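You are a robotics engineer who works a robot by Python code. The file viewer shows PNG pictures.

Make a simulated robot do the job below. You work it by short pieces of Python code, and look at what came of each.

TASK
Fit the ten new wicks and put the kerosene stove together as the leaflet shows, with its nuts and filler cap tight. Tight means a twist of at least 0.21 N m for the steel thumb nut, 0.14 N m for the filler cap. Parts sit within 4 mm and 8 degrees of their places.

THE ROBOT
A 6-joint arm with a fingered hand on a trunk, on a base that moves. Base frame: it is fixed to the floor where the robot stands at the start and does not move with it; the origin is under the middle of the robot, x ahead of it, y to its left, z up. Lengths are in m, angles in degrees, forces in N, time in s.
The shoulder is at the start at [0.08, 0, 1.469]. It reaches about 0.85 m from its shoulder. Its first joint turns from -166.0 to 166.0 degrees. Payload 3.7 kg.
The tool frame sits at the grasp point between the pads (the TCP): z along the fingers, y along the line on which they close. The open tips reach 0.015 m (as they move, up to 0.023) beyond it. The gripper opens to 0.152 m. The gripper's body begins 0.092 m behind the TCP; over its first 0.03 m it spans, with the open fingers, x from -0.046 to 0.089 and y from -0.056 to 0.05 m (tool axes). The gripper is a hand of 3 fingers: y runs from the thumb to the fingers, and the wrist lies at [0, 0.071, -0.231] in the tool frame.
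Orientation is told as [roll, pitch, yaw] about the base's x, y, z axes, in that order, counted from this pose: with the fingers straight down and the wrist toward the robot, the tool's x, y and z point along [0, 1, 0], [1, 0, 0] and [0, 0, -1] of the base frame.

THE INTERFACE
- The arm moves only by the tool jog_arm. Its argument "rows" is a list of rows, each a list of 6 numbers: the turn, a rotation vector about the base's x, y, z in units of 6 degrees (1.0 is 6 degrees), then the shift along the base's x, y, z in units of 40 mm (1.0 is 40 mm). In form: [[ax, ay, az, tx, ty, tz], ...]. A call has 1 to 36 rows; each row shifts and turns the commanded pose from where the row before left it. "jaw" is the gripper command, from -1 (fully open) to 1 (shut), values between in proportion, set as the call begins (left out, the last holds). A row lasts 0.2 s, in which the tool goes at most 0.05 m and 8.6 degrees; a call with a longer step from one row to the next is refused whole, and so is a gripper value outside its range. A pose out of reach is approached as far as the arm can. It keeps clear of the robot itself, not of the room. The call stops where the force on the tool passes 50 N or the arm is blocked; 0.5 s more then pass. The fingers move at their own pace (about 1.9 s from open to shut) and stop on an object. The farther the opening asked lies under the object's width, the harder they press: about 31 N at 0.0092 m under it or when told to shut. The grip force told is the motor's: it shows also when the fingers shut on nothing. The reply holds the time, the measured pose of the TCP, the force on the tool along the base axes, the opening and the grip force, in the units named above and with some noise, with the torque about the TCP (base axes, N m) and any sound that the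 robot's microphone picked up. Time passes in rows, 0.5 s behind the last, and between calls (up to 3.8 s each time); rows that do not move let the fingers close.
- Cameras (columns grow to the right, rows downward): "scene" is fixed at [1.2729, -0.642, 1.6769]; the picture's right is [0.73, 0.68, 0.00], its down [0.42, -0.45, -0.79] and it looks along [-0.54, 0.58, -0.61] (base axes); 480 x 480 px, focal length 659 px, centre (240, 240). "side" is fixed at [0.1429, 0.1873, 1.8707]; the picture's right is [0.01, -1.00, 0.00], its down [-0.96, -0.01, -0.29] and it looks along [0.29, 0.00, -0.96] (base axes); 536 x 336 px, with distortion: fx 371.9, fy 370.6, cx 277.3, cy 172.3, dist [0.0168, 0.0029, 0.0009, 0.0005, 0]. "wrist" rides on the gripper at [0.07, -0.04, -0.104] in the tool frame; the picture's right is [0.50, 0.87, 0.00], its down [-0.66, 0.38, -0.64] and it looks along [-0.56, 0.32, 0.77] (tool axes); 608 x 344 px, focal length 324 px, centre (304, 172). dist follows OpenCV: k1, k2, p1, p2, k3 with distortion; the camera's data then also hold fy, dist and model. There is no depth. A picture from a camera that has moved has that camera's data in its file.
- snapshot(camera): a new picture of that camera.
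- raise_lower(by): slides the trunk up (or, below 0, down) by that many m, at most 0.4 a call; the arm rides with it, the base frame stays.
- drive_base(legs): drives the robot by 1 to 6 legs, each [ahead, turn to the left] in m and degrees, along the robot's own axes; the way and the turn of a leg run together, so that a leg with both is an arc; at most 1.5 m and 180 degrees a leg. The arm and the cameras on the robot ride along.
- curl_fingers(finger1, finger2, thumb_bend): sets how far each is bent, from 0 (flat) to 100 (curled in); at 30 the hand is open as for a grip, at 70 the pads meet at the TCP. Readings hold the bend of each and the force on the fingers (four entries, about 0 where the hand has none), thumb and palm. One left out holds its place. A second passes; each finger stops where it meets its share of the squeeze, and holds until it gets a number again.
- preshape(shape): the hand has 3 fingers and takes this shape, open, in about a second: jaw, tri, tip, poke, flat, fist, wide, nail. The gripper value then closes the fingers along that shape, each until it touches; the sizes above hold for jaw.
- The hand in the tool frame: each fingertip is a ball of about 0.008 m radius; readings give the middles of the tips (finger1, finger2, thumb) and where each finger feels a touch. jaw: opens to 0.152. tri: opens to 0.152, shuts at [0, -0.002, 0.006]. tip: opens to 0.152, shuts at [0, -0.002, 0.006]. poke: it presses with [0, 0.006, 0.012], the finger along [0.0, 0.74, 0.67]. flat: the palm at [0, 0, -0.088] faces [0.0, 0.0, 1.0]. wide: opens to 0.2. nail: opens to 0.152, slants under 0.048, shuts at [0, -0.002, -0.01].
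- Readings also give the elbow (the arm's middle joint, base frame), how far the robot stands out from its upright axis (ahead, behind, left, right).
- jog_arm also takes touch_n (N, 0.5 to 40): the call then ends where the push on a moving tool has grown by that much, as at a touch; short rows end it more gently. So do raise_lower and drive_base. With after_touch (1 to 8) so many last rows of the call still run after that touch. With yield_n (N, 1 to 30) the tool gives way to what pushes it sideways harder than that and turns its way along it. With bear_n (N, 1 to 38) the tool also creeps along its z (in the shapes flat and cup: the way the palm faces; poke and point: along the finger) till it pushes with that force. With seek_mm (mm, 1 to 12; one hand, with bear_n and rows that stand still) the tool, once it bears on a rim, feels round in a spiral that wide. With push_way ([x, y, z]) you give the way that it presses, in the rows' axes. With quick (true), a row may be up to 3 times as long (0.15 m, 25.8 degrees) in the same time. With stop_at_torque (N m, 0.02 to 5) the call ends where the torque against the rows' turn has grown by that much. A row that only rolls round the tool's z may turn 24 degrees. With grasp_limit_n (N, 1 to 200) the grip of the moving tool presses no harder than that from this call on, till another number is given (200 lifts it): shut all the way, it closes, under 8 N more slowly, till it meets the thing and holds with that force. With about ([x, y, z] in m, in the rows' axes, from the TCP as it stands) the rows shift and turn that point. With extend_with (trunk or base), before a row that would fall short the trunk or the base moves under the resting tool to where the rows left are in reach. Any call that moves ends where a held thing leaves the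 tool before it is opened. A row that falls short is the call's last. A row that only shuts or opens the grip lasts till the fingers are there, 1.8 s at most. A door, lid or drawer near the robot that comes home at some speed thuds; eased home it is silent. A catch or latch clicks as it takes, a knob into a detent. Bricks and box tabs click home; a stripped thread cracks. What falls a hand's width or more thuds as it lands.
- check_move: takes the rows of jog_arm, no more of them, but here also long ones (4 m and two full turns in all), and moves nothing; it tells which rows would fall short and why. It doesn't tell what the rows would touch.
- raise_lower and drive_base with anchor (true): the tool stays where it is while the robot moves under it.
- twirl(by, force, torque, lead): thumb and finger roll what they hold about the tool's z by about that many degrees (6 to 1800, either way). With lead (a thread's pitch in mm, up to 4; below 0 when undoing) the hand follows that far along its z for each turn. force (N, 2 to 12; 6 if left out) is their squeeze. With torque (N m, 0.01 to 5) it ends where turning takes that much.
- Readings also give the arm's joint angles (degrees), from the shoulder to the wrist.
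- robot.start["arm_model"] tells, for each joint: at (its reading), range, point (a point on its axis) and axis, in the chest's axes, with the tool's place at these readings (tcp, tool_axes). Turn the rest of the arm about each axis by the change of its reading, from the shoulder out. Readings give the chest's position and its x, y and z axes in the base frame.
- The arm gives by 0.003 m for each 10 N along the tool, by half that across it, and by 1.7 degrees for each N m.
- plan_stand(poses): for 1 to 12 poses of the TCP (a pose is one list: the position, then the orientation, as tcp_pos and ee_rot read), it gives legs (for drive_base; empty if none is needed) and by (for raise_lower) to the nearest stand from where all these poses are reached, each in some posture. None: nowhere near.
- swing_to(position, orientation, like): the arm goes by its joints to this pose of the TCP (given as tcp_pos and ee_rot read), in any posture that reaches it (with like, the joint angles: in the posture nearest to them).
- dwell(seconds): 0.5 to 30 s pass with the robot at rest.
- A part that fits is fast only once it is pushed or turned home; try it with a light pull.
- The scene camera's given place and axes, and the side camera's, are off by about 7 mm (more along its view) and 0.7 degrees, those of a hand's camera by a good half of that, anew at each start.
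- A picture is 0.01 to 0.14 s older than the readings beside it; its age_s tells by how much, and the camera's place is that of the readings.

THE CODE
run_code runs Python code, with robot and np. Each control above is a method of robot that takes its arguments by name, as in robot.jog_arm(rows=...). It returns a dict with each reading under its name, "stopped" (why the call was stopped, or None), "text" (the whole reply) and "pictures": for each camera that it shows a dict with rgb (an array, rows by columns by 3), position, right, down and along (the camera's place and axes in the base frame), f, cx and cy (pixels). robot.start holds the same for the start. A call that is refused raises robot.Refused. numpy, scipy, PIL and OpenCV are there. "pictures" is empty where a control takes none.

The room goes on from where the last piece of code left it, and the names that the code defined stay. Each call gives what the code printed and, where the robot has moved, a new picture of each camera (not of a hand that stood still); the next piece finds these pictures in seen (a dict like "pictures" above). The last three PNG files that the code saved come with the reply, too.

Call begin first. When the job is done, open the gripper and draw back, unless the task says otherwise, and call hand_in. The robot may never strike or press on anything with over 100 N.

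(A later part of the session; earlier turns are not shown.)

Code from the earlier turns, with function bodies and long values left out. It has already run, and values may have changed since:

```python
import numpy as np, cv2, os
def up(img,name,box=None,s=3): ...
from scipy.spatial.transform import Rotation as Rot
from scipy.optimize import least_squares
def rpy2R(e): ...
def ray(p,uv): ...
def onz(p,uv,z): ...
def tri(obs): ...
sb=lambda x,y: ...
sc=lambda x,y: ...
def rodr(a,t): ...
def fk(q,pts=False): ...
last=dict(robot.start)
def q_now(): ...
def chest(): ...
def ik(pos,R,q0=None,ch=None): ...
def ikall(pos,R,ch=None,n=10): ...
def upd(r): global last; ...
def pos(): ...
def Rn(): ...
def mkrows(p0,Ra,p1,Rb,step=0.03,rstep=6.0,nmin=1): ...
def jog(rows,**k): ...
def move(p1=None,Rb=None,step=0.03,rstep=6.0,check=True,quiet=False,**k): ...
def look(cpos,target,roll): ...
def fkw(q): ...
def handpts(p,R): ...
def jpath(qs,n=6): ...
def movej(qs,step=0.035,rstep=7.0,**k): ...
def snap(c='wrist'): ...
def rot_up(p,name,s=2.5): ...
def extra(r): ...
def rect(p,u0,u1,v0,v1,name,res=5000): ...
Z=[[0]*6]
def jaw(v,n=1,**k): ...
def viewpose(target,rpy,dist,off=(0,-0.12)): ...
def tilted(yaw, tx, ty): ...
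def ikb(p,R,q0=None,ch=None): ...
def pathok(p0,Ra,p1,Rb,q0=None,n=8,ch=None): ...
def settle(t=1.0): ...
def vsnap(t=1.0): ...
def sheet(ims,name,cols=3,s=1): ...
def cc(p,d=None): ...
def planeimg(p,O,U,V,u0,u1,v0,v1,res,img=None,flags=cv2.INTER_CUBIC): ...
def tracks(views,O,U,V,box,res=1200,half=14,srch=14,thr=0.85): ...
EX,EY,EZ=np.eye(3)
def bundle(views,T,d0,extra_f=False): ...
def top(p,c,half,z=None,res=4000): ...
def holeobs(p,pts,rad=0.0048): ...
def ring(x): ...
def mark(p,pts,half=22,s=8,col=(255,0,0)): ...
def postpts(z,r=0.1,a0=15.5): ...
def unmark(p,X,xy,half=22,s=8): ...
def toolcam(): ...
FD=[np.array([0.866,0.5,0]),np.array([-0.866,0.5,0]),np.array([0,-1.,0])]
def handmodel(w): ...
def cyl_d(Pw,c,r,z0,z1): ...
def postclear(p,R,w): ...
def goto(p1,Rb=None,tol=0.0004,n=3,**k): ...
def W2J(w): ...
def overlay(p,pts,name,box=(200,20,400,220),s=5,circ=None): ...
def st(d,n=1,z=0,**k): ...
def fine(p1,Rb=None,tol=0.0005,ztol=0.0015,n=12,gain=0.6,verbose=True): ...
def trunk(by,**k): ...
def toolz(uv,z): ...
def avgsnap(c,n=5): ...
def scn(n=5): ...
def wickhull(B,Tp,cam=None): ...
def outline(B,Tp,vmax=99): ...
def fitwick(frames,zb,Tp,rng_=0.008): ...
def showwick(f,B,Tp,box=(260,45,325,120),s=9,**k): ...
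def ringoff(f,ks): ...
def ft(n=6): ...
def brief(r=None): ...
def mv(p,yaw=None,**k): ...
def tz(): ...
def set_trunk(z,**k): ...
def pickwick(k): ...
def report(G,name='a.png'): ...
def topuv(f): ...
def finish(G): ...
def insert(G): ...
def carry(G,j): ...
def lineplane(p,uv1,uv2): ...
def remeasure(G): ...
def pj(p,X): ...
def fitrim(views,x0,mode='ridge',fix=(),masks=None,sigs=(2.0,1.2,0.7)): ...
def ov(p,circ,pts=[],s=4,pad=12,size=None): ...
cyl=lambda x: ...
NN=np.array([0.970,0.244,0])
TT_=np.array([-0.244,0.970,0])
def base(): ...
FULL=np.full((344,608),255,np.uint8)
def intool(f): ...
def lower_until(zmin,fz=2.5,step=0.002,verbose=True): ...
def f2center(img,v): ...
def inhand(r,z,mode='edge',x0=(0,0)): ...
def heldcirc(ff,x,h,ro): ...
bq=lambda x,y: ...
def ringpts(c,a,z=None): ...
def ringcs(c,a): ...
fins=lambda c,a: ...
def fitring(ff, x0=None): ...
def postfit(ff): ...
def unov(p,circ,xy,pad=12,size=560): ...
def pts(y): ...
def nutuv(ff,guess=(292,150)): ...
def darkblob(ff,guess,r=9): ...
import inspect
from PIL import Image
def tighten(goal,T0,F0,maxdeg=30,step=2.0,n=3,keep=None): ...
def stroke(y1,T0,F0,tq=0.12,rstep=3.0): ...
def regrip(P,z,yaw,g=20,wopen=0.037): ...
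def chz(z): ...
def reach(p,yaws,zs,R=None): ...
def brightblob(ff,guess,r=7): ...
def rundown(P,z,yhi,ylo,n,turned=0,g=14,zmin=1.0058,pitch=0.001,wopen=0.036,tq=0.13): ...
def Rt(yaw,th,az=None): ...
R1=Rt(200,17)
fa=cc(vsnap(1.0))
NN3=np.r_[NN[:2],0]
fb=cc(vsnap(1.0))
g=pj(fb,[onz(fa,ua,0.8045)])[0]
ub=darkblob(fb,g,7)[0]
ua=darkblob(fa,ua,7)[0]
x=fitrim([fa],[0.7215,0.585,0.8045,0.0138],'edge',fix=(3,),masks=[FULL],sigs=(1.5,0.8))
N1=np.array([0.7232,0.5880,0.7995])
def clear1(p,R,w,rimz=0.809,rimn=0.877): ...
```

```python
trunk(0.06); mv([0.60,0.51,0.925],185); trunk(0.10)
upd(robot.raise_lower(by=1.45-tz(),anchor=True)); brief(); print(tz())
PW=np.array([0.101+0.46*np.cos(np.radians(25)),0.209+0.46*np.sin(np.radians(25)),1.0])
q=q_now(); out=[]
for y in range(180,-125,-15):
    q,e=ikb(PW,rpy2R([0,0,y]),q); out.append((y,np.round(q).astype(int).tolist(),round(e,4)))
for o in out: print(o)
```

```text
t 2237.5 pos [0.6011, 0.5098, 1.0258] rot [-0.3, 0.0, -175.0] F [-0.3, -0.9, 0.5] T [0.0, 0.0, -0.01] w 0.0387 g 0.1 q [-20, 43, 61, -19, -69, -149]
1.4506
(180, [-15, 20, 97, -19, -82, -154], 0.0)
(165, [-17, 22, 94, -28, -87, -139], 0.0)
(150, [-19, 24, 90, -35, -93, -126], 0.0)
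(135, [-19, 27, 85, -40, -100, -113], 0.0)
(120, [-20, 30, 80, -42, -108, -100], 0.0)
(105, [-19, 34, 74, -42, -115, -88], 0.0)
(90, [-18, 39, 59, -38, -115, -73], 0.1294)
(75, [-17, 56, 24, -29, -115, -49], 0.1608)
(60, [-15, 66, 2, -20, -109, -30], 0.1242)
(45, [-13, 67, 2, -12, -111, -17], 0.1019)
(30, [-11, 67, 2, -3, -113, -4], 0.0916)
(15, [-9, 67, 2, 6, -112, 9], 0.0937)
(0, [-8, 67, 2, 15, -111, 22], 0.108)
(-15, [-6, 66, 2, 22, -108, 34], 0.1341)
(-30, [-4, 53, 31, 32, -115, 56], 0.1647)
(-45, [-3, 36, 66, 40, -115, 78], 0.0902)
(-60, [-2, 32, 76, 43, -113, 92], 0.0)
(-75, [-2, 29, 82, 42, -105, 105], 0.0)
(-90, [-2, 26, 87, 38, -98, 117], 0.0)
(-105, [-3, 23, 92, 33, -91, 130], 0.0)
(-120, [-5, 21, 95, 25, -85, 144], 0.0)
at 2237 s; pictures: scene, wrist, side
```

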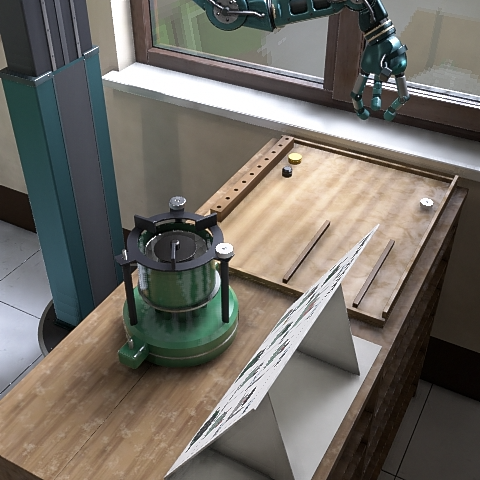

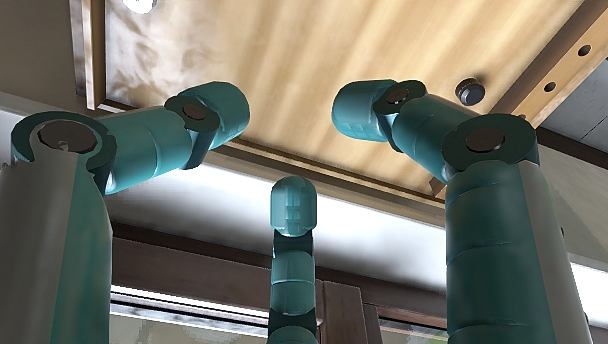

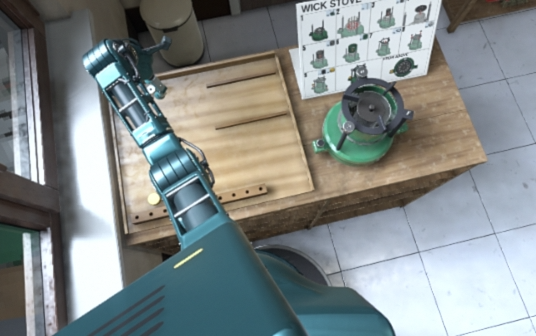

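```python
def fkb(q,ch=None):
    cp,cR=ch if ch is not None else chest(); a,b=fk(q); return cp+cR@a,cR@b
TT3=np.r_[TT_[:2],0]
PW=np.array([0.60,0.44,1.03])
mv(PW,180)
qa=q_now(); qb,e=ik(PW,rpy2R([0,0,235]),np.array([-10,40,65,19,-70,149.])); print(qa,qb,e)
for s in np.linspace(0,1,9):
    p,R=fkb(qa+(qb-qa)*s); H=handmodel(0.038); Pw=H[:,:3]@R.T+p; print(np.round(p,3),'t range',np.round([(Pw@TT3).min(),(Pw@TT3).max()],3),'zmin',round(Pw[:,2].min(),3))
```

```text
[ -14.1   36.3   75.5  -17.9  -76.1 -153.4] [ -6.5424  37.1352  73.7319  21.7878 -77.15   147.299 ] 3.470707697475745e-15
[0.598 0.44  1.031] t range [0.197 0.329] zmin 1.025
[0.607 0.507 1.044] t range [0.22  0.374] zmin 1.031
[0.642 0.546 1.081] t range [0.269 0.387] zmin 1.063
[0.688 0.544 1.117] t range [0.27  0.388] zmin 1.087
[0.725 0.506 1.132] t range [0.25  0.359] zmin 1.095
[0.736 0.454 1.117] t range [0.216 0.362] zmin 1.087
[0.711 0.415 1.08 ] t range [0.202 0.333] zmin 1.063
[0.66  0.409 1.044] t range [0.211 0.306] zmin 1.031
[0.6  0.44 1.03] t range [0.23  0.322] zmin 1.024
at 2238 s; pictures: scene, wrist, side
```

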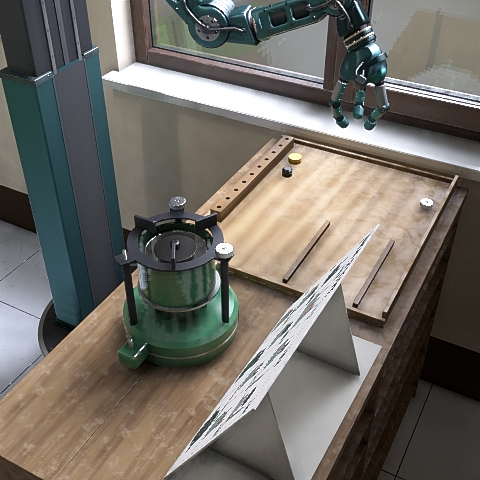

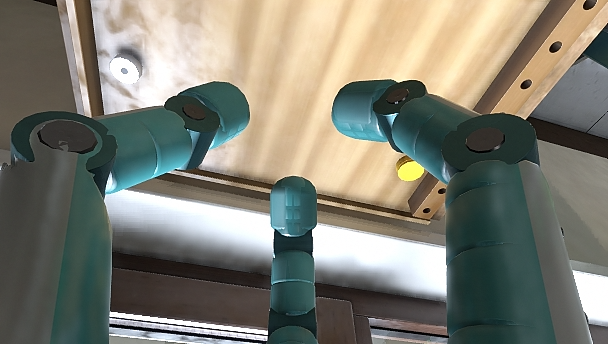

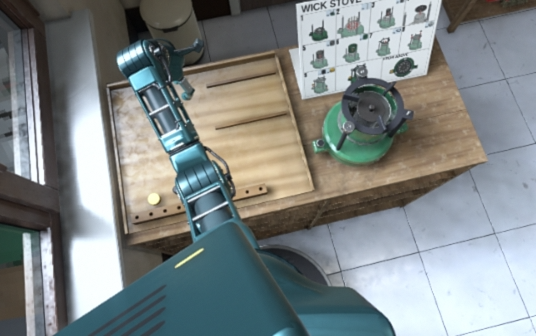

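```python
def jmove(qb,rs=7.0):
    qa=q_now(); n=1
    while True:
        P=[fkb(qa+(np.array(qb)-qa)*s) for s in np.linspace(0,1,n+1)]
        rows=[np.r_[np.degrees(Rot.from_matrix(b[1]@a[1].T).as_rotvec())/6,(b[0]-a[0])/0.04] for a,b in zip(P[:-1],P[1:])]
        if max(np.linalg.norm(r[:3])*6 for r in rows)<rs and max(np.linalg.norm(r[3:])*0.04 for r in rows)<0.03 and np.abs(qb-qa).max()/n<10: break
        n+=1
    for i in range(0,n,36):
        r=jog(rows[i:i+36])
        if r['stopped'] or 'out of reach' in r['text']: brief(); raise RuntimeError('cut')
jmove(qb); brief()
trunk(-0.10); upd(robot.raise_lower(by=1.14-tz(),anchor=True)); brief()
R1=Rt(240,17,31)
mv([0.66,0.55,0.915],R1); mv([0.70,0.575,0.905],R1); trunk(-0.04); brief(); print(tz(),last['elbow'])
fc=cc(vsnap(1.0)); x=fitrim([fc],[0.7229,0.587,0.804,0.0138],'edge',fix=(2,3),masks=[FULL],sigs=(2.5,1.5,0.8)); print(x)
Image.fromarray(ov(fc,[(x[:3],x[3])],[x[:3]],size=500)).save('k.png')
```

```text
t 2248.7 pos [0.6007, 0.4415, 1.0309] rot [-0.1, 0.1, -125.5] F [-0.7, -1.0, -0.6] T [-0.01, 0.0, -0.01] w 0.0387 g 0.0 q [-6, 37, 74, 22, -77, 148]
t 2254.0 pos [0.6029, 0.4408, 0.9315] rot [0.0, 0.0, -125.3] F [1.6, -0.2, -0.7] T [-0.03, 0.01, -0.03] w 0.0387 g 0.1 q [-7, 56, 86, 22, -106, 159]
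t 2257.4 pos [0.6999, 0.5737, 0.8663] rot [8.1, 15.2, -118.8] F [-0.2, 0.0, -0.3] T [0.03, -0.04, 0.02] w 0.0387 g 0.1 q [-14, 65, 50, 24, -64, 144]
1.1047 [0.387, 0.3602, 0.9909]
[0.7226 0.5865 0.804  0.0138]
at 2258 s; pictures: scene, wrist, side, k.png
```

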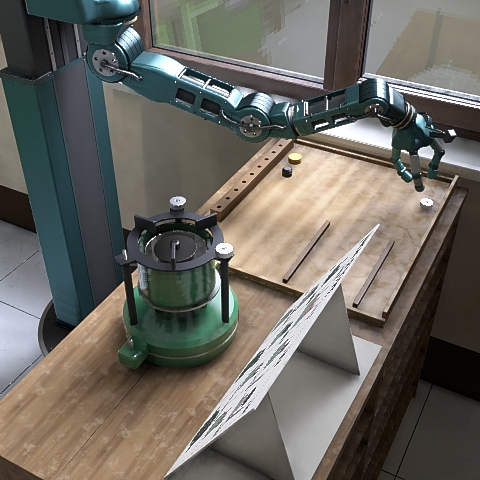

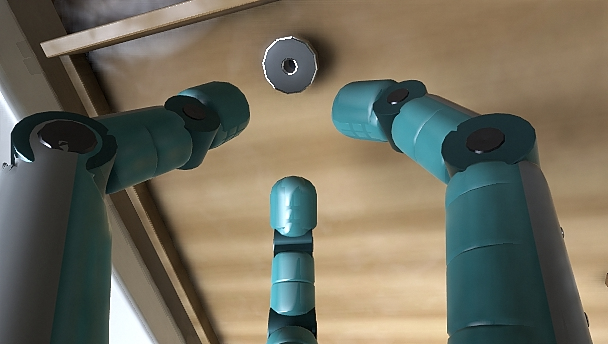

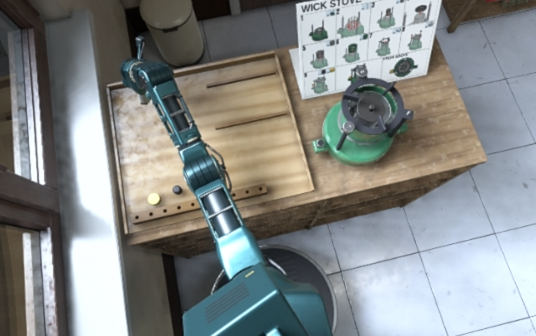

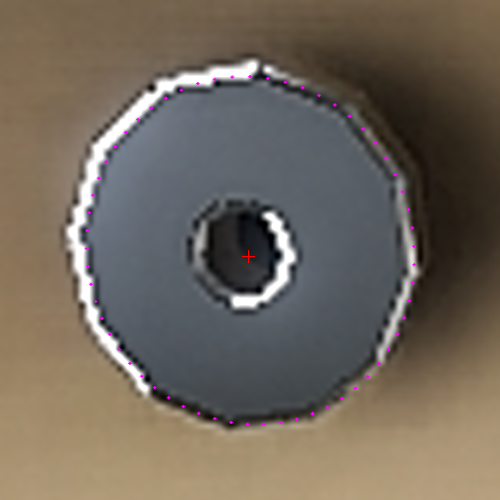

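```python
N1=np.array([0.7228,0.5868])
pt=np.r_[N1,0]-0.006*R1[:,2]*[1,1,0]; tips=np.array([0.023*d+0.006*EZ for d in FD])@R1.T; pt[2]=0.796-tips[:,2].min(); print(pt,tips[:,2]+pt[2],clear1(pt,R1,0.0387))
mv([0.705,0.578,0.875],R1); trunk(-0.03)
mv(pt+[0,0,0.04],R1); fine(pt+[0,0,0.04],R1); brief(); print(tz())
fd=cc(vsnap(1.0)); x=fitrim([fd],[0.7229,0.587,0.804,0.0138],'edge',fix=(2,3),masks=[FULL],sigs=(2.5,1.5,0.8)); print(x)
Image.fromarray(ov(fd,[(x[:3],x[3])],[x[:3]],size=500)).save('k.png')
```

```text
[0.7213 0.5859 0.8075] [0.8016 0.796  0.8076] (np.float64(0.004698734895066989), np.float64(0.0009098557912119443))
  fine err [ 0.1 -0.3 -1. ] it 6
t 2264.0 pos [0.7214, 0.5856, 0.8465] rot [8.5, 14.8, -119.0] F [1.2, -0.7, -0.7] T [0.03, 0.02, 0.0] w 0.0387 g 0.1 q [-14, 75, 30, 25, -55, 140]
1.0702
[0.7236 0.5875 0.804  0.0138]
at 2265 s; pictures: scene, wrist, side, k.png
```

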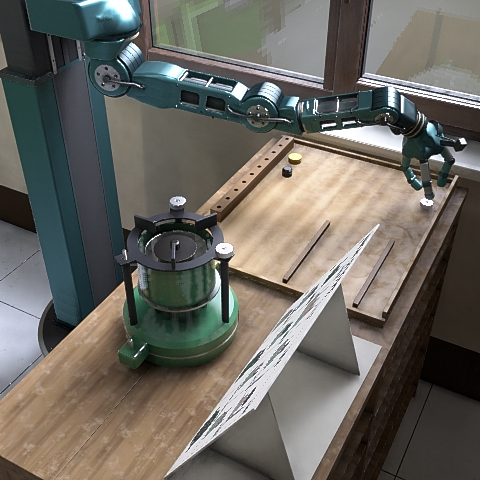

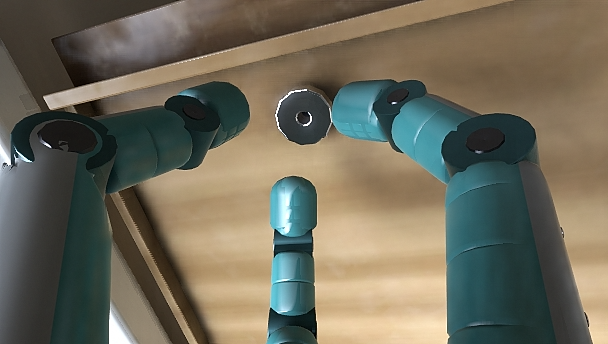

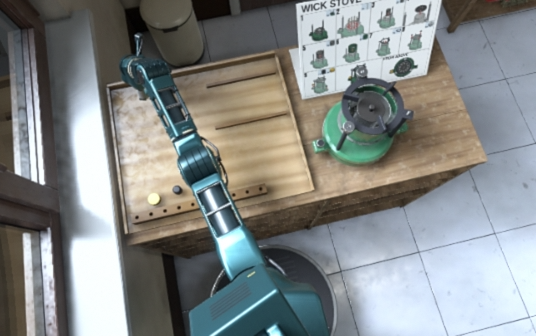

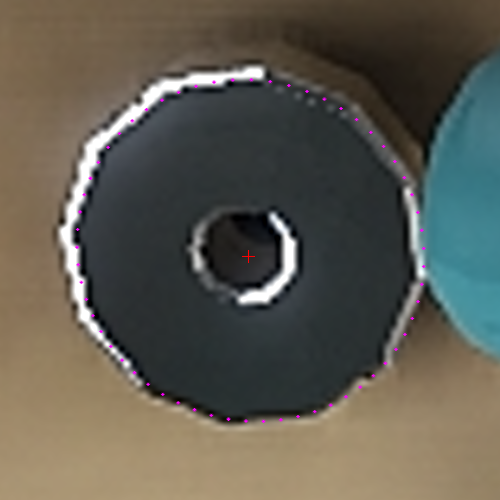

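```python
pt[:2]+=[0.0008,0.0008]
fine(pt+[0,0,0.04],R1)
trunk(0.822-pos()[2]); 
hit=lower_until(0.8085,fz=1.5,step=0.002); print(hit,last.get('touch'),last['finger forces'])
fe=cc(vsnap(0.5)); x=fitrim([fe],[0.7235,0.5875,0.804,0.0138],'edge',fix=(2,3),masks=[FULL],sigs=(1.5,0.8)); print(x)
print('tips',np.round(np.array(last['fingertips'])@Rn().T+pos(),4), (np.array(last['fingertips'])@Rn().T+pos()).mean(0))
up(fe['rgb'],'w.png',(180,50,420,250),4)
```

```text
fine err [1.  0.5 0.9] it 12
    [0.7217 0.586  0.8196] [0.4  0.08 0.08] [0.0, 0.0, -0.02]
    [0.721  0.5859 0.818 ] [-0.01  0.35 -0.15] [0.0, -0.01, 0.0]
    [0.7218 0.5874 0.8162] [0.36 0.05 0.12] [0.03, 0.0, -0.05]
    [0.7214 0.5876 0.8126] [ 0.23 -0.06 -0.03] [0.02, -0.03, -0.01]
    [0.7219 0.5881 0.8113] [ 0.46  0.17 -0.21] [0.0, 0.02, 0.01]
    [0.7217 0.5877 0.8105] [-0.11  0.19  1.12] [0.03, 0.03, -0.05]
    [0.7201 0.5867 0.8105] [-0.28  0.34  3.03] [0.0, 0.05, -0.03]
True [None, [-0.0196, 0.0172, 0.0156], None] [0.1, 3.6, 0.0, 0.0, 0.1, 0.0]
[0.7226 0.5865 0.804  0.0138]
tips [[0.7361 0.5643 0.8037]
 [0.6959 0.5887 0.7986]
 [0.734  0.6103 0.8116]] [0.722  0.5878 0.8047]
at 2283 s; pictures: scene, wrist, side, w.png
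```

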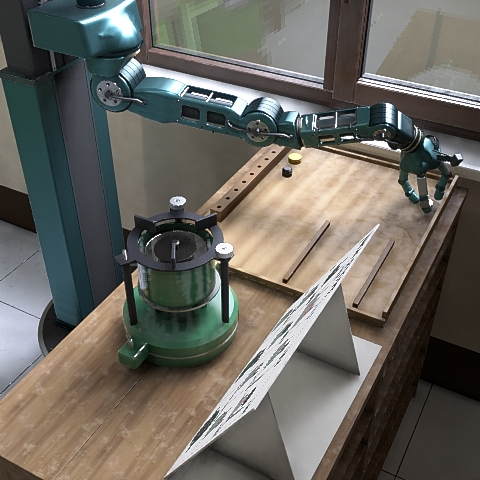

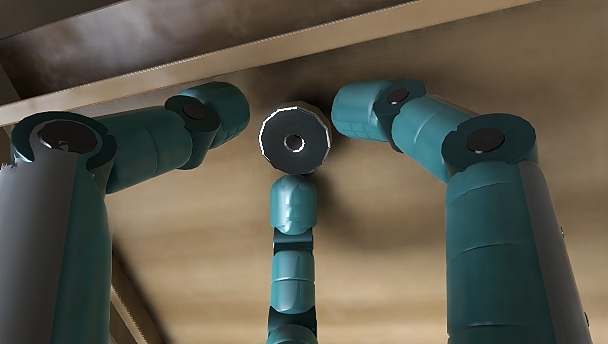

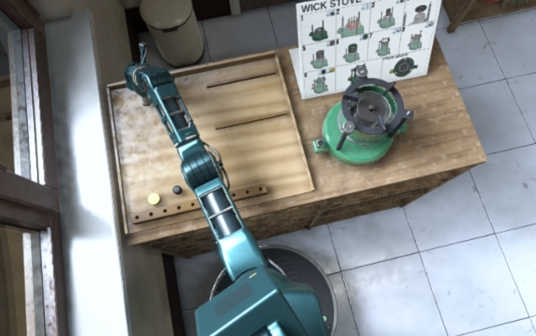

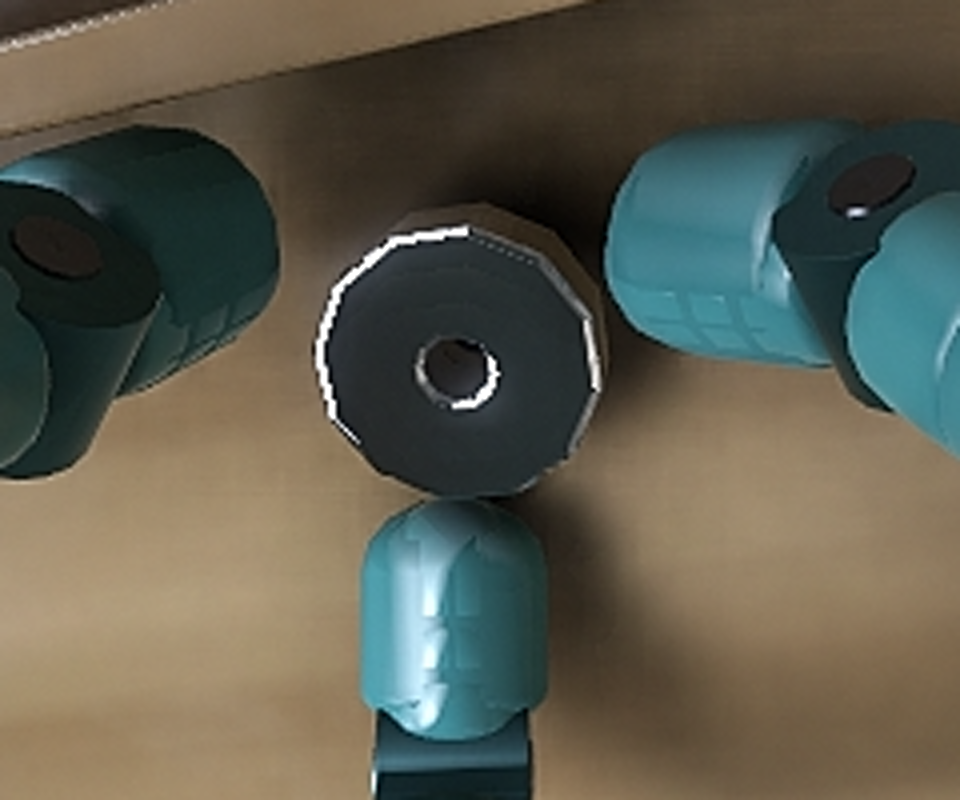

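```python
x=fitrim([fe],[0.724,0.5865,0.8072,0.0138],'edge',fix=(2,3),masks=[FULL],sigs=(1.5,0.8)); print(x)
x2=fitrim([fe],[0.724,0.5865,0.8072,0.0138],'edge',fix=(3,),masks=[FULL],sigs=(1.5,0.8)); print(x2)
d=x[:2]-(pos()+0.006*Rn()[:,2])[:2]; print(d)
tgt=pos()+np.r_[d,0]
trunk(0.004); settle(0.5); brief()
fine(np.r_[tgt[:2],0.8125],R1,tol=0.0006,ztol=0.001)
fe=cc(vsnap(0.5)); x=fitrim([fe],[0.724,0.5865,0.8072,0.0138],'edge',fix=(2,3),masks=[FULL],sigs=(1.5,0.8)); print(x,x[:2]-(pos()+0.006*Rn()[:,2])[:2]); brief(); print(last.get('touch'))
up(fe['rgb'],'w.png',(180,50,420,250),4)
```

```text
[0.7241 0.5863 0.8072 0.0138]
[0.7226 0.5865 0.804  0.0138]
[ 0.0024 -0.0013]
t 2284.2 pos [0.7213, 0.5859, 0.812] rot [8.5, 14.8, -119.0] F [0.24, -0.29, 0.76] T [-0.02, 0.01, -0.01] w 0.0379 g 0.1 q [-14, 75, 30, 25, -55, 140]
  fine err [ 0.3 -0.5  0.5] it 8
[0.7238 0.5868 0.8072 0.0138] [-0.0007  0.001 ]
t 2288.8 pos [0.7229, 0.5849, 0.8129] rot [8.5, 14.8, -119.0] F [-0.17, 0.12, -0.24] T [-0.01, -0.02, 0.02] w 0.0387 g 0.0 q [-14, 76, 30, 25, -55, 140]
None
at 2289 s; pictures: scene, wrist, side, w.png
```

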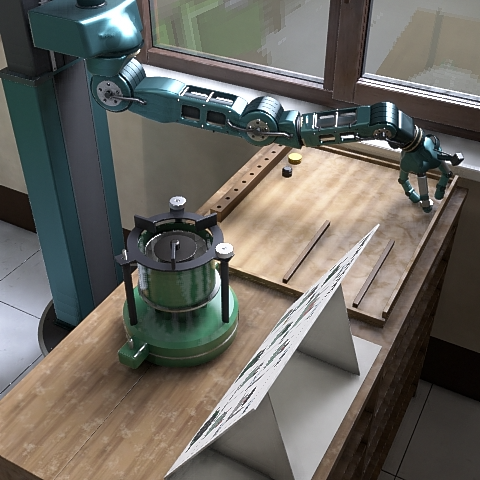

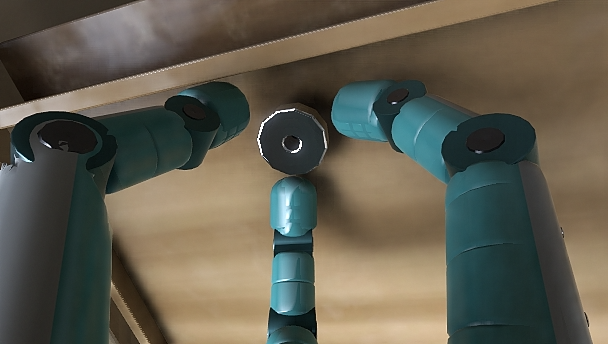

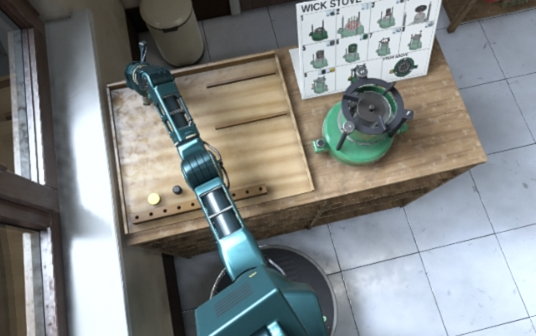

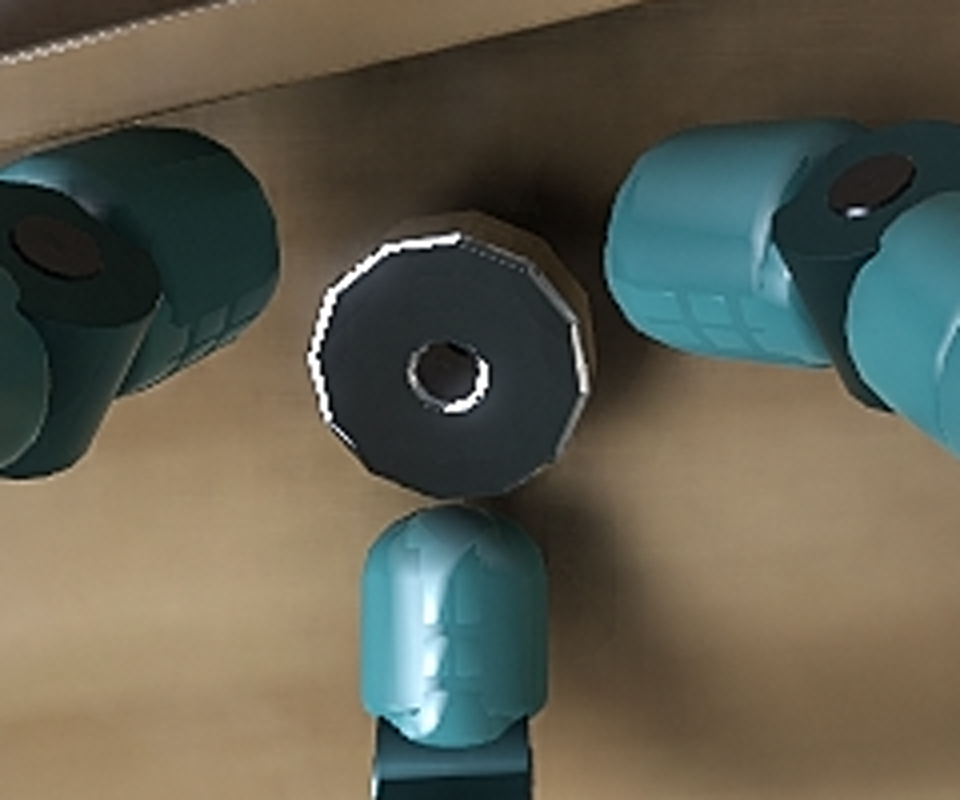

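```python
x=fitrim([fe],[0.7225,0.5868,0.8042,0.0138],'edge',fix=(2,3),masks=[FULL],sigs=(1.5,0.8)); print(x)
R1=Rt(240,16,31)
tg=np.r_[x[:2]-0.006*R1[:2,2],0.8125]
fine(tg,R1,tol=0.0006,ztol=0.001); brief()
jog(Z*2,jaw=W2J(0.033)); settle(0.5)
hit=lower_until(0.807,fz=0.8,step=0.001); print(hit,last.get('touch'))
f0=vsnap(0.5)
jog(Z*5,jaw=1.0,grasp_limit_n=7); settle(0.7); brief(); print(last['finger forces'],last.get('touch'))
f1=vsnap(0.5)
print('tips',np.round(np.array(last['fingertips'])@Rn().T+pos(),4))
sheet([f['rgb'][80:210,220:370] for f in (f0,f1)],'k.png',2,4)
```

```text
[0.7222 0.5869 0.8042 0.0138]
  fine err [-0.4  0.4 -0.4] it 11
t 2295.1 pos [0.7204, 0.5865, 0.8121] rot [7.9, 13.9, -119.0] F [0.1, -1.2, 0.3] T [-0.02, -0.03, 0.01] w 0.0387 g 0.1 q [-14, 78, 24, 26, -54, 139]
    [0.7201 0.5866 0.8108] [ 0.3  -0.13 -0.61] [0.01, -0.01, -0.01]
    [0.7203 0.5879 0.81  ] [-0.14 -0.4  -0.34] [-0.01, -0.02, 0.02]
    [0.7203 0.5879 0.81  ] [-0.08  0.11 -0.07] [-0.01, -0.03, -0.02]
    [0.7195 0.5874 0.8097] [0.18 0.07 1.35] [-0.01, 0.03, -0.02]
True [None, [-0.0177, 0.0161, 0.0152], [-0.0002, -0.0198, 0.0111]]
t 2305.7 pos [0.7198, 0.5871, 0.8099] rot [7.9, 13.9, -118.9] F [-0.38, -0.55, 2.48] T [0.0, -0.04, 0.0] w 0.0226 g 5.0 q [-14, 77, 25, 26, -54, 139]
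[2.2, 2.0, 0.0, 0.1, 2.2, 0.1] [[0.0068, 0.0013, 0.0071], [-0.0043, 0.0018, 0.0077], [-0.0024, -0.0177, 0.0124]]
tips [[0.7276 0.5771 0.8067]
 [0.7108 0.5878 0.8031]
 [0.7303 0.6046 0.8102]]
at 2306 s; pictures: scene, wrist, side, k.png
```

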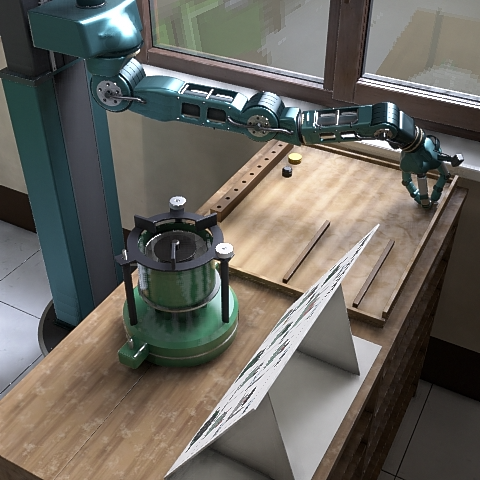

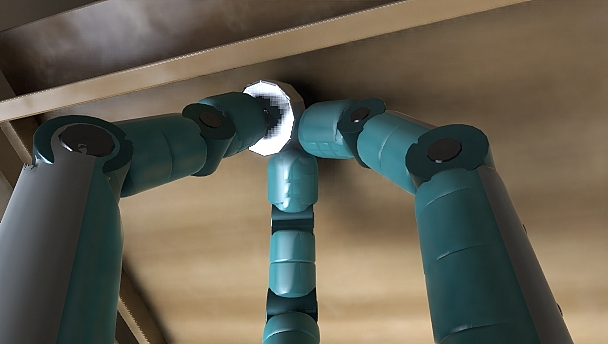

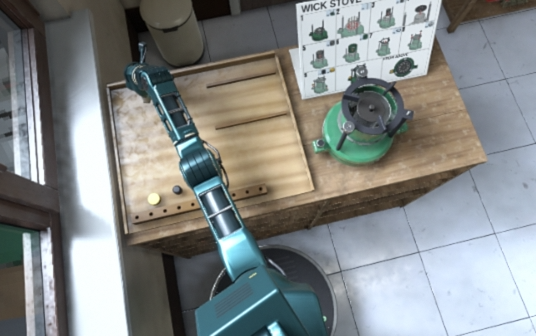

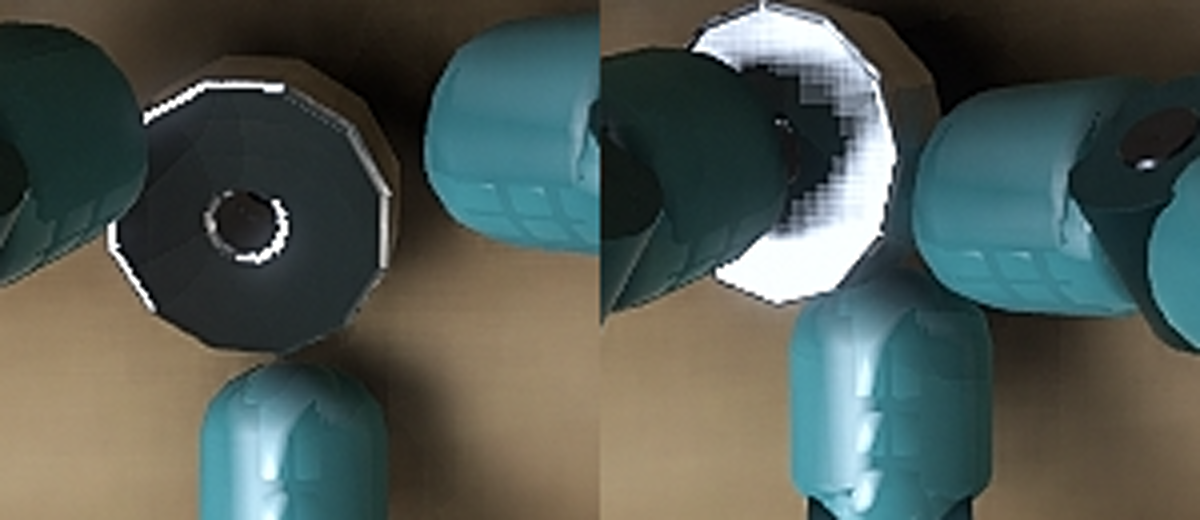

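```python
f=cc(vsnap(0.5)); up(f['rgb'],'w.png',(230,70,320,170),10)
uvs=np.array([(245,90),(260.5,80.75),(277.5,85.5),(289.5,99.5),(294,120),(290,139.5),(279.5,152),(264.5,156),(249.5,148.75)])-0.375
def nutpose(f,uvs,x0,r=0.0143):
    def model(x):
        R=Rot.from_rotvec(x[3:6]).as_matrix(); a=-np.radians(30)*np.arange(len(uvs))
        return x[:3]+(r*np.c_[np.cos(a),np.sin(a),0*a])@R.T,R
    out=[]
    for yaw in range(0,360,60):
      for tl in [(0,0),(0.5,0),(-0.5,0),(0,0.5),(0,-0.5)]:
        rv=(Rot.from_rotvec([tl[0],tl[1],0])*Rot.from_rotvec([0,0,np.radians(yaw)])).as_rotvec()
        s=least_squares(lambda x:(pj(f,model(x)[0])-uvs).ravel(),np.r_[x0,rv]); R=model(s.x)[1]
        out.append((round(s.cost,1),tuple(np.round(s.x[:3],4)),tuple(np.round(R[:,2],2))))
    return sorted(set(out))[:4]
for o in nutpose(f,uvs,[0.727,0.595,0.803]): print(o)
tp=np.array([t for t in last['touch']])@Rn().T+pos(); print(tp); brief(); print(last['bend'])
```

```text
(np.float64(5.8), (np.float64(0.7299), np.float64(0.5997), np.float64(0.8023)), (np.float64(0.2), np.float64(0.34), np.float64(0.92)))
(np.float64(27.9), (np.float64(0.7298), np.float64(0.5996), np.float64(0.8017)), (np.float64(0.3), np.float64(-0.66), np.float64(0.69)))
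[[0.7268 0.5831 0.8035]
 [0.7174 0.5895 0.8016]
 [0.7288 0.605  0.8021]]
t 2306.7 pos [0.7198, 0.5869, 0.81] rot [7.9, 13.9, -118.9] F [-0.28, -0.71, 2.54] T [0.0, -0.01, 0.0] w 0.0216 g 5.1 q [-14, 77, 25, 26, -54, 139]
[69.0, 70.0, 62.0]
at 2307 s; pictures: scene, wrist, side, w.png
```

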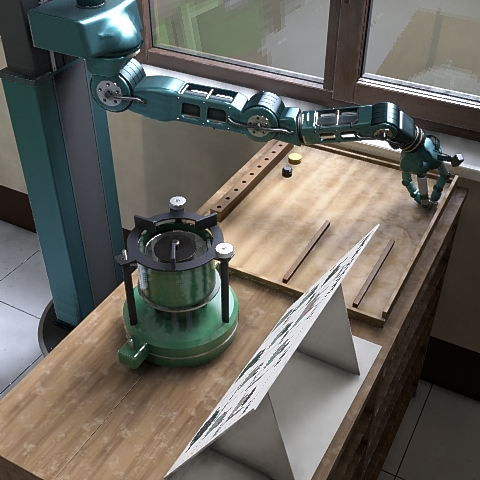

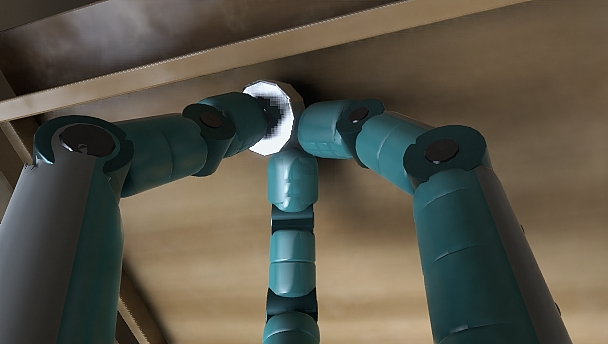

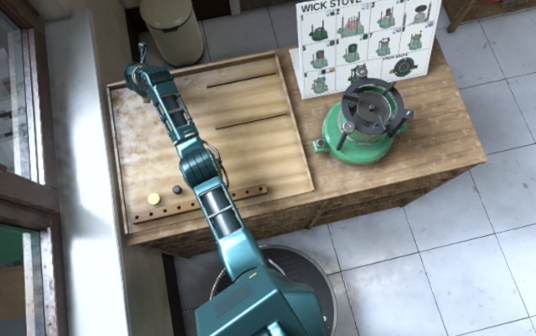

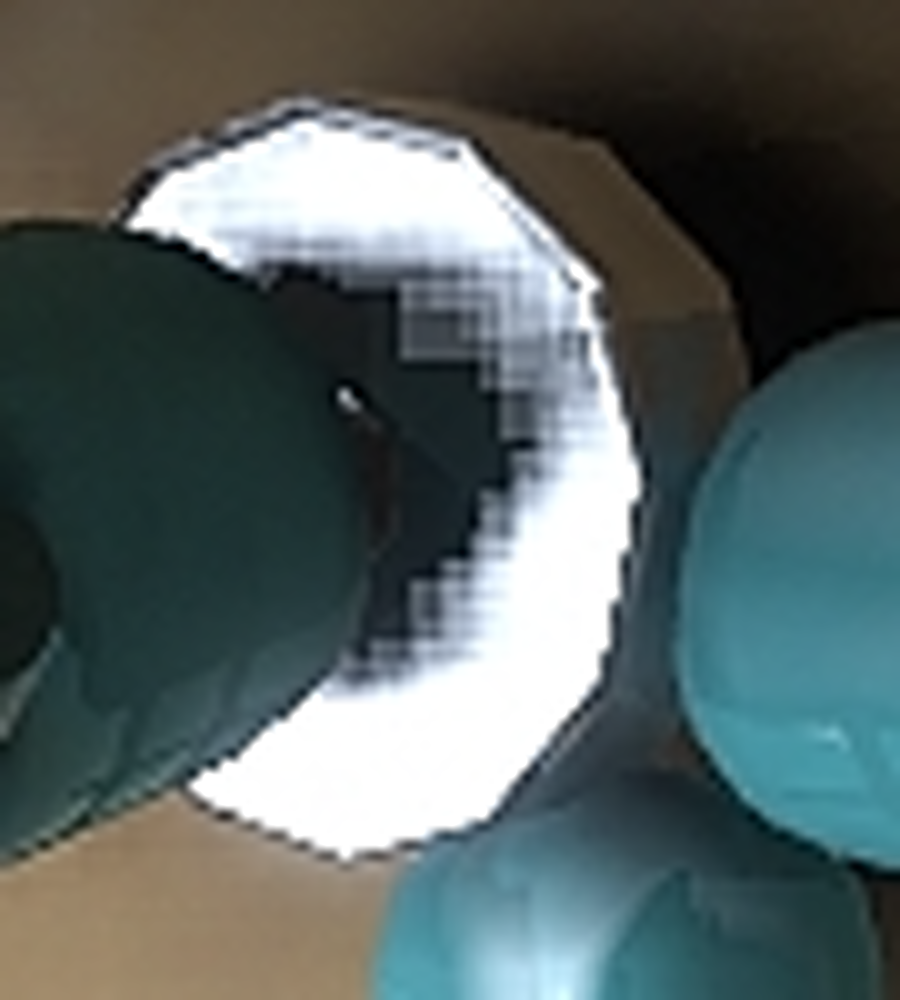

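```python
ims=[]
def rec(): ims.append(snap()['rgb'][60:210,210:370])
rec()
upd(robot.curl_fingers(finger1=58,finger2=58)); brief(); print(last['bend'],last['finger forces'],last.get('touch')); rec()
u60=np.array([0.5,0.866,0])
for i in range(3):
    jog([np.r_[0,0,0,(-0.002*u60+[0,0,0.001])/0.04]]+Z); print(pos(),last['bend'],last['finger forces'],last.get('touch')); rec()
trunk(0.004); rec(); print(pos(),last['finger forces'])
sheet(ims,'k.png',3,2.7)
```

```text
t 2308.0 pos [0.7197, 0.5875, 0.8097] rot [7.9, 13.9, -118.9] F [-0.06, -0.16, 2.45] T [0.08, -0.04, 0.01] w 0.0183 g 0.8 q [-14, 77, 25, 26, -54, 139]
[66.0, 67.0, 62.0] [0.0, 0.1, 0.0, 0.0, 2.3, 0.0] [None, None, [-0.002, -0.0172, 0.012]]
[0.7192 0.5861 0.8101] [62.0, 64.0, 62.0] [0.0, 0.0, 0.0, 0.1, 2.5, 0.1] [None, None, [-0.0041, -0.021, 0.0143]]
[0.718  0.5841 0.8112] [58.0, 59.0, 62.0] [0.0, 0.1, 0.0, 0.0, 2.3, 0.1] [None, None, [-0.0055, -0.0223, 0.0143]]
[0.7172 0.581  0.8115] [58.0, 57.0, 62.0] [0.0, 0.0, 0.0, 0.0, 2.0, 0.0] [None, None, [-0.0053, -0.0222, 0.014]]
[0.7164 0.582  0.8151] [0.0, 0.0, 0.0, 0.1, 0.1, 0.0]
at 2311 s; pictures: scene, wrist, side, k.png
```

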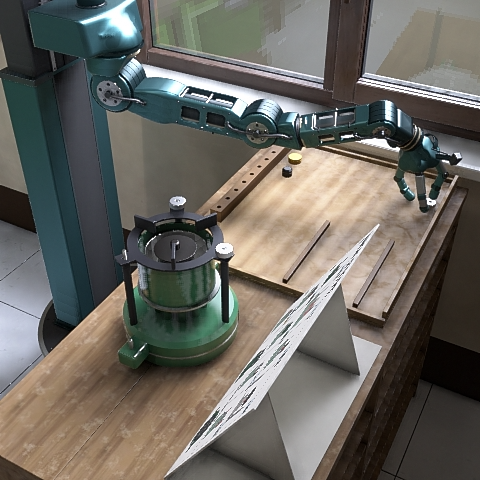

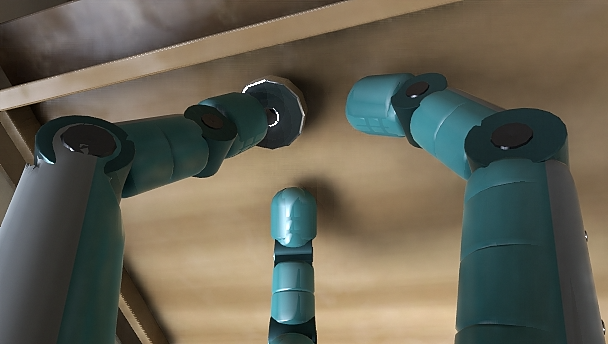

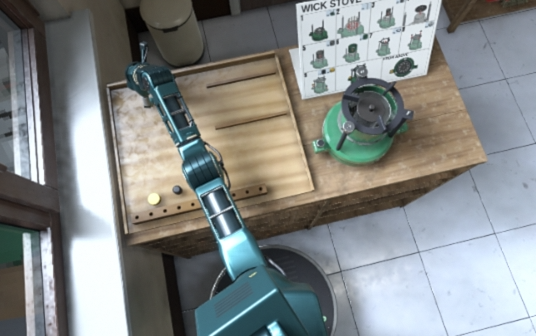

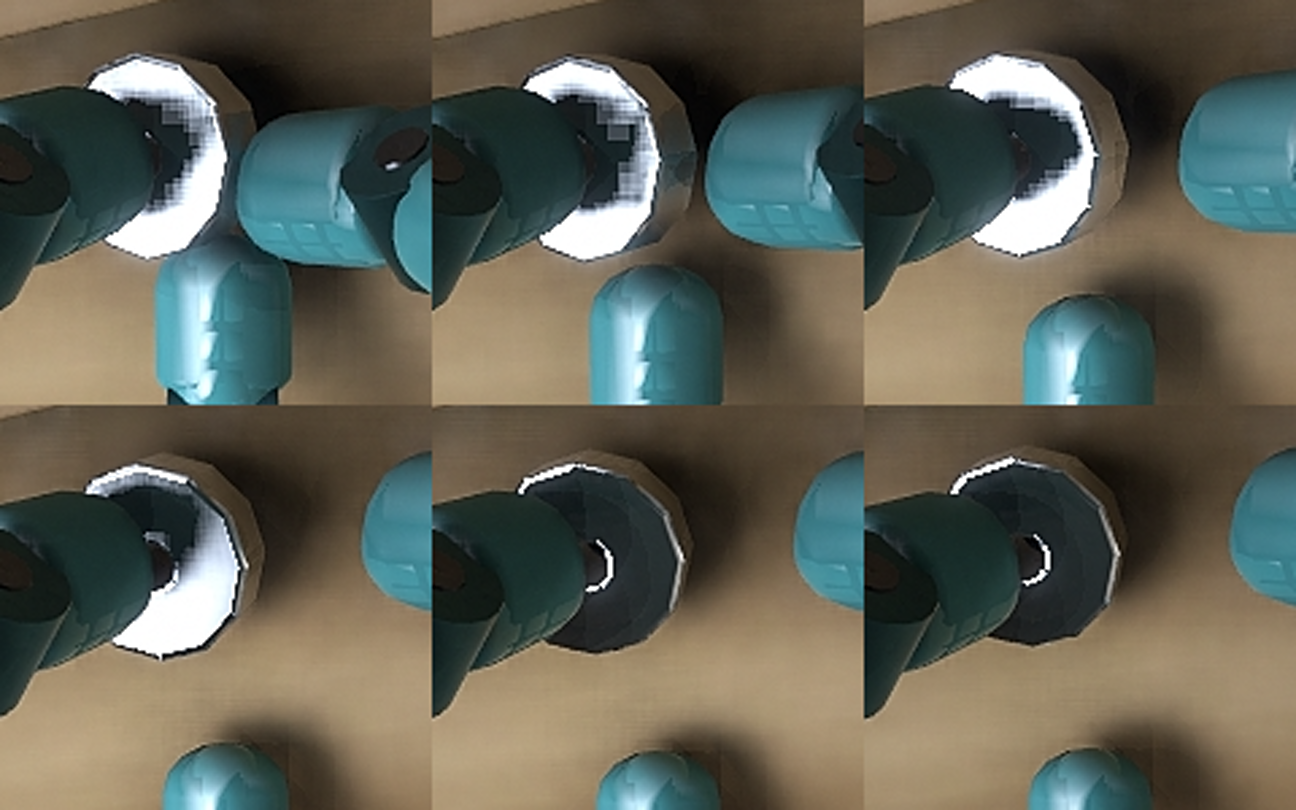

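```python
trunk(0.03); jog(Z*2,jaw=W2J(0.04)); 
fe=cc(vsnap(0.7)); x=fitrim([fe],[0.7265,0.594,0.8042,0.0138],'edge',fix=(2,3),masks=[FULL],sigs=(3,1.5,0.8)); print(x,x[:3]@NN3,x[:3]@TT3); N1=x[:2]
Image.fromarray(ov(fe,[(x[:3],x[3])],[x[:3]],size=400)).save('k.png')
d=avgsnap('side',6); im=d['rgb'].astype(float); im=np.clip((im/255)**0.6*255,0,255).astype(np.uint8)
up(im,'d.png',(60,170,440,336),4)
print(last['stands out'],last['robot x, y, heading'])
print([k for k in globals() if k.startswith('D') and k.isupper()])
```

```text
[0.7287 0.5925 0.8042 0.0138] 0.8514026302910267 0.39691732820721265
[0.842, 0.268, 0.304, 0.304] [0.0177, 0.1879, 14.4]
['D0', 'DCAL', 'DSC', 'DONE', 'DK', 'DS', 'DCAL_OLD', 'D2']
at 2313 s; pictures: scene, wrist, side, k.png, d.png
```

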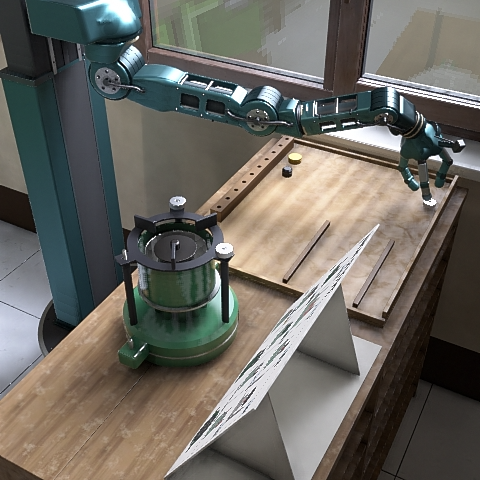

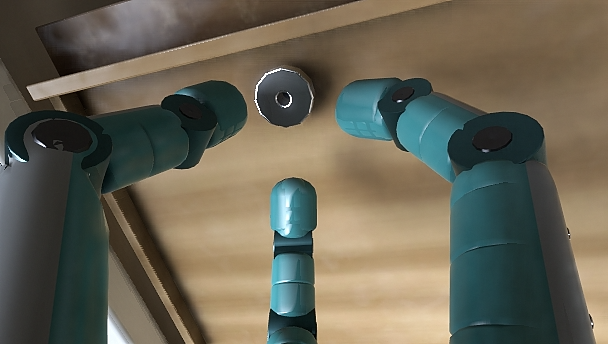

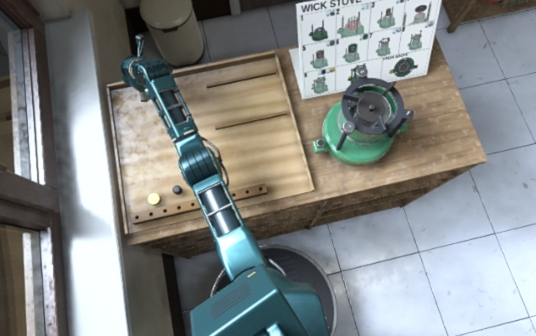

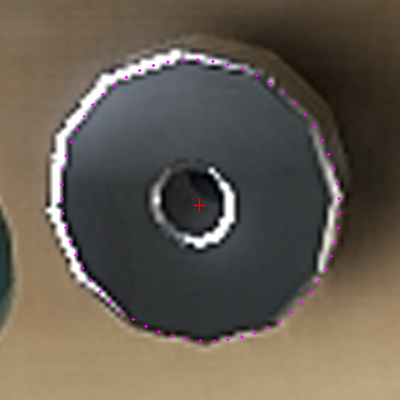

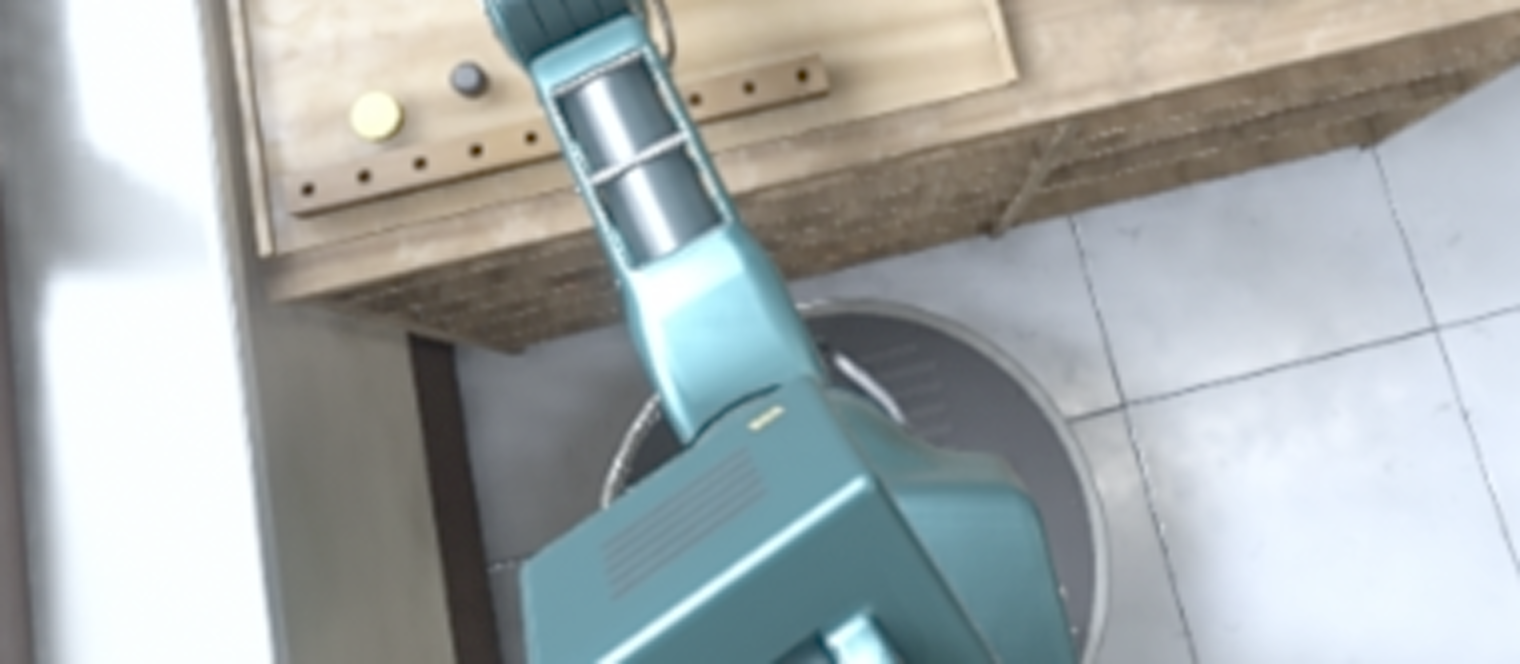

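```python
def P4(u,v): return (u/4+60-0.375,v/4+170-0.375)
def nt(X): return np.round([X@NN3,X@TT3,X[2]],3)
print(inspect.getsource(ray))
for nm,uv,z in [('cab foot',(522,352),0),('cab foot',(997,237),0),('cab foot',(1370,150),0),('cab panel',(800,280),0),('cab panel',(800,280),0.05),('wall foot',(455,345),0),('wall foot',(497,660),0),('table edge',(270,302),0.776),('table edge',(800,177),0.776),('table edge',(1500,18),0.776),('sill',(245,400),0.84),('sill',(272,660),0.84)]:
    print(nm,nt(onz(d,P4(*uv),z)))
for z in (0.1,0.15,0.2,0.25,0.3):
    P=np.array([nt(onz(d,P4(*uv),z))[:2] for uv in [(603,505),(620,455),(660,395),(800,303),(860,297),(950,322),(1040,385),(1100,490),(1108,570),(1093,650)]])
    s=least_squares(lambda x:np.hypot(*(P-x[:2]).T)-x[2],[0.06,0.18,0.27]); print(z,np.round(s.x,3),np.round(np.abs(s.fun).max(),4),'front n',P[:,0].max())
print(base(),np.array(base()[:2])@NN[:2],np.array(base()[:2])@TT_[:2])
```

```text
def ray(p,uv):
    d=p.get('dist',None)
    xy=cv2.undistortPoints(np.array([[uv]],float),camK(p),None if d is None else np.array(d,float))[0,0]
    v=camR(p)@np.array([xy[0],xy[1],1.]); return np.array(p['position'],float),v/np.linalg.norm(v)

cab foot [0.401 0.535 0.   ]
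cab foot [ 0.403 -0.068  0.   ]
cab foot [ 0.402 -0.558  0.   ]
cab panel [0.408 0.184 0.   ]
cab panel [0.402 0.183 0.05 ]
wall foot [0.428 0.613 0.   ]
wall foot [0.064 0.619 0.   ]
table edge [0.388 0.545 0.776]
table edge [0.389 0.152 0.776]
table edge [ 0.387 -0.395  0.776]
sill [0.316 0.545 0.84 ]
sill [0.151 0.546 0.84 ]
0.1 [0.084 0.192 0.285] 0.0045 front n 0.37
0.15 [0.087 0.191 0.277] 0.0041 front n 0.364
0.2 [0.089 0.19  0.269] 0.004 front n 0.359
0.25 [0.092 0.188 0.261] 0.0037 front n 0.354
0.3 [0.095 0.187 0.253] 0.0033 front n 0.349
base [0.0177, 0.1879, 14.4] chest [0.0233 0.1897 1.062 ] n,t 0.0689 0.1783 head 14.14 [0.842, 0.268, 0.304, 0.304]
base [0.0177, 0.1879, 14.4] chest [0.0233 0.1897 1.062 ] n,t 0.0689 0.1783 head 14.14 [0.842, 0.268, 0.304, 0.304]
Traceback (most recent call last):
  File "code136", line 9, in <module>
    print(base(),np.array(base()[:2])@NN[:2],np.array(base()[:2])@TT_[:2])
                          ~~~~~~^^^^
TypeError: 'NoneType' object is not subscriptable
at 2313 s; pictures: none, as the robot has not moved
```

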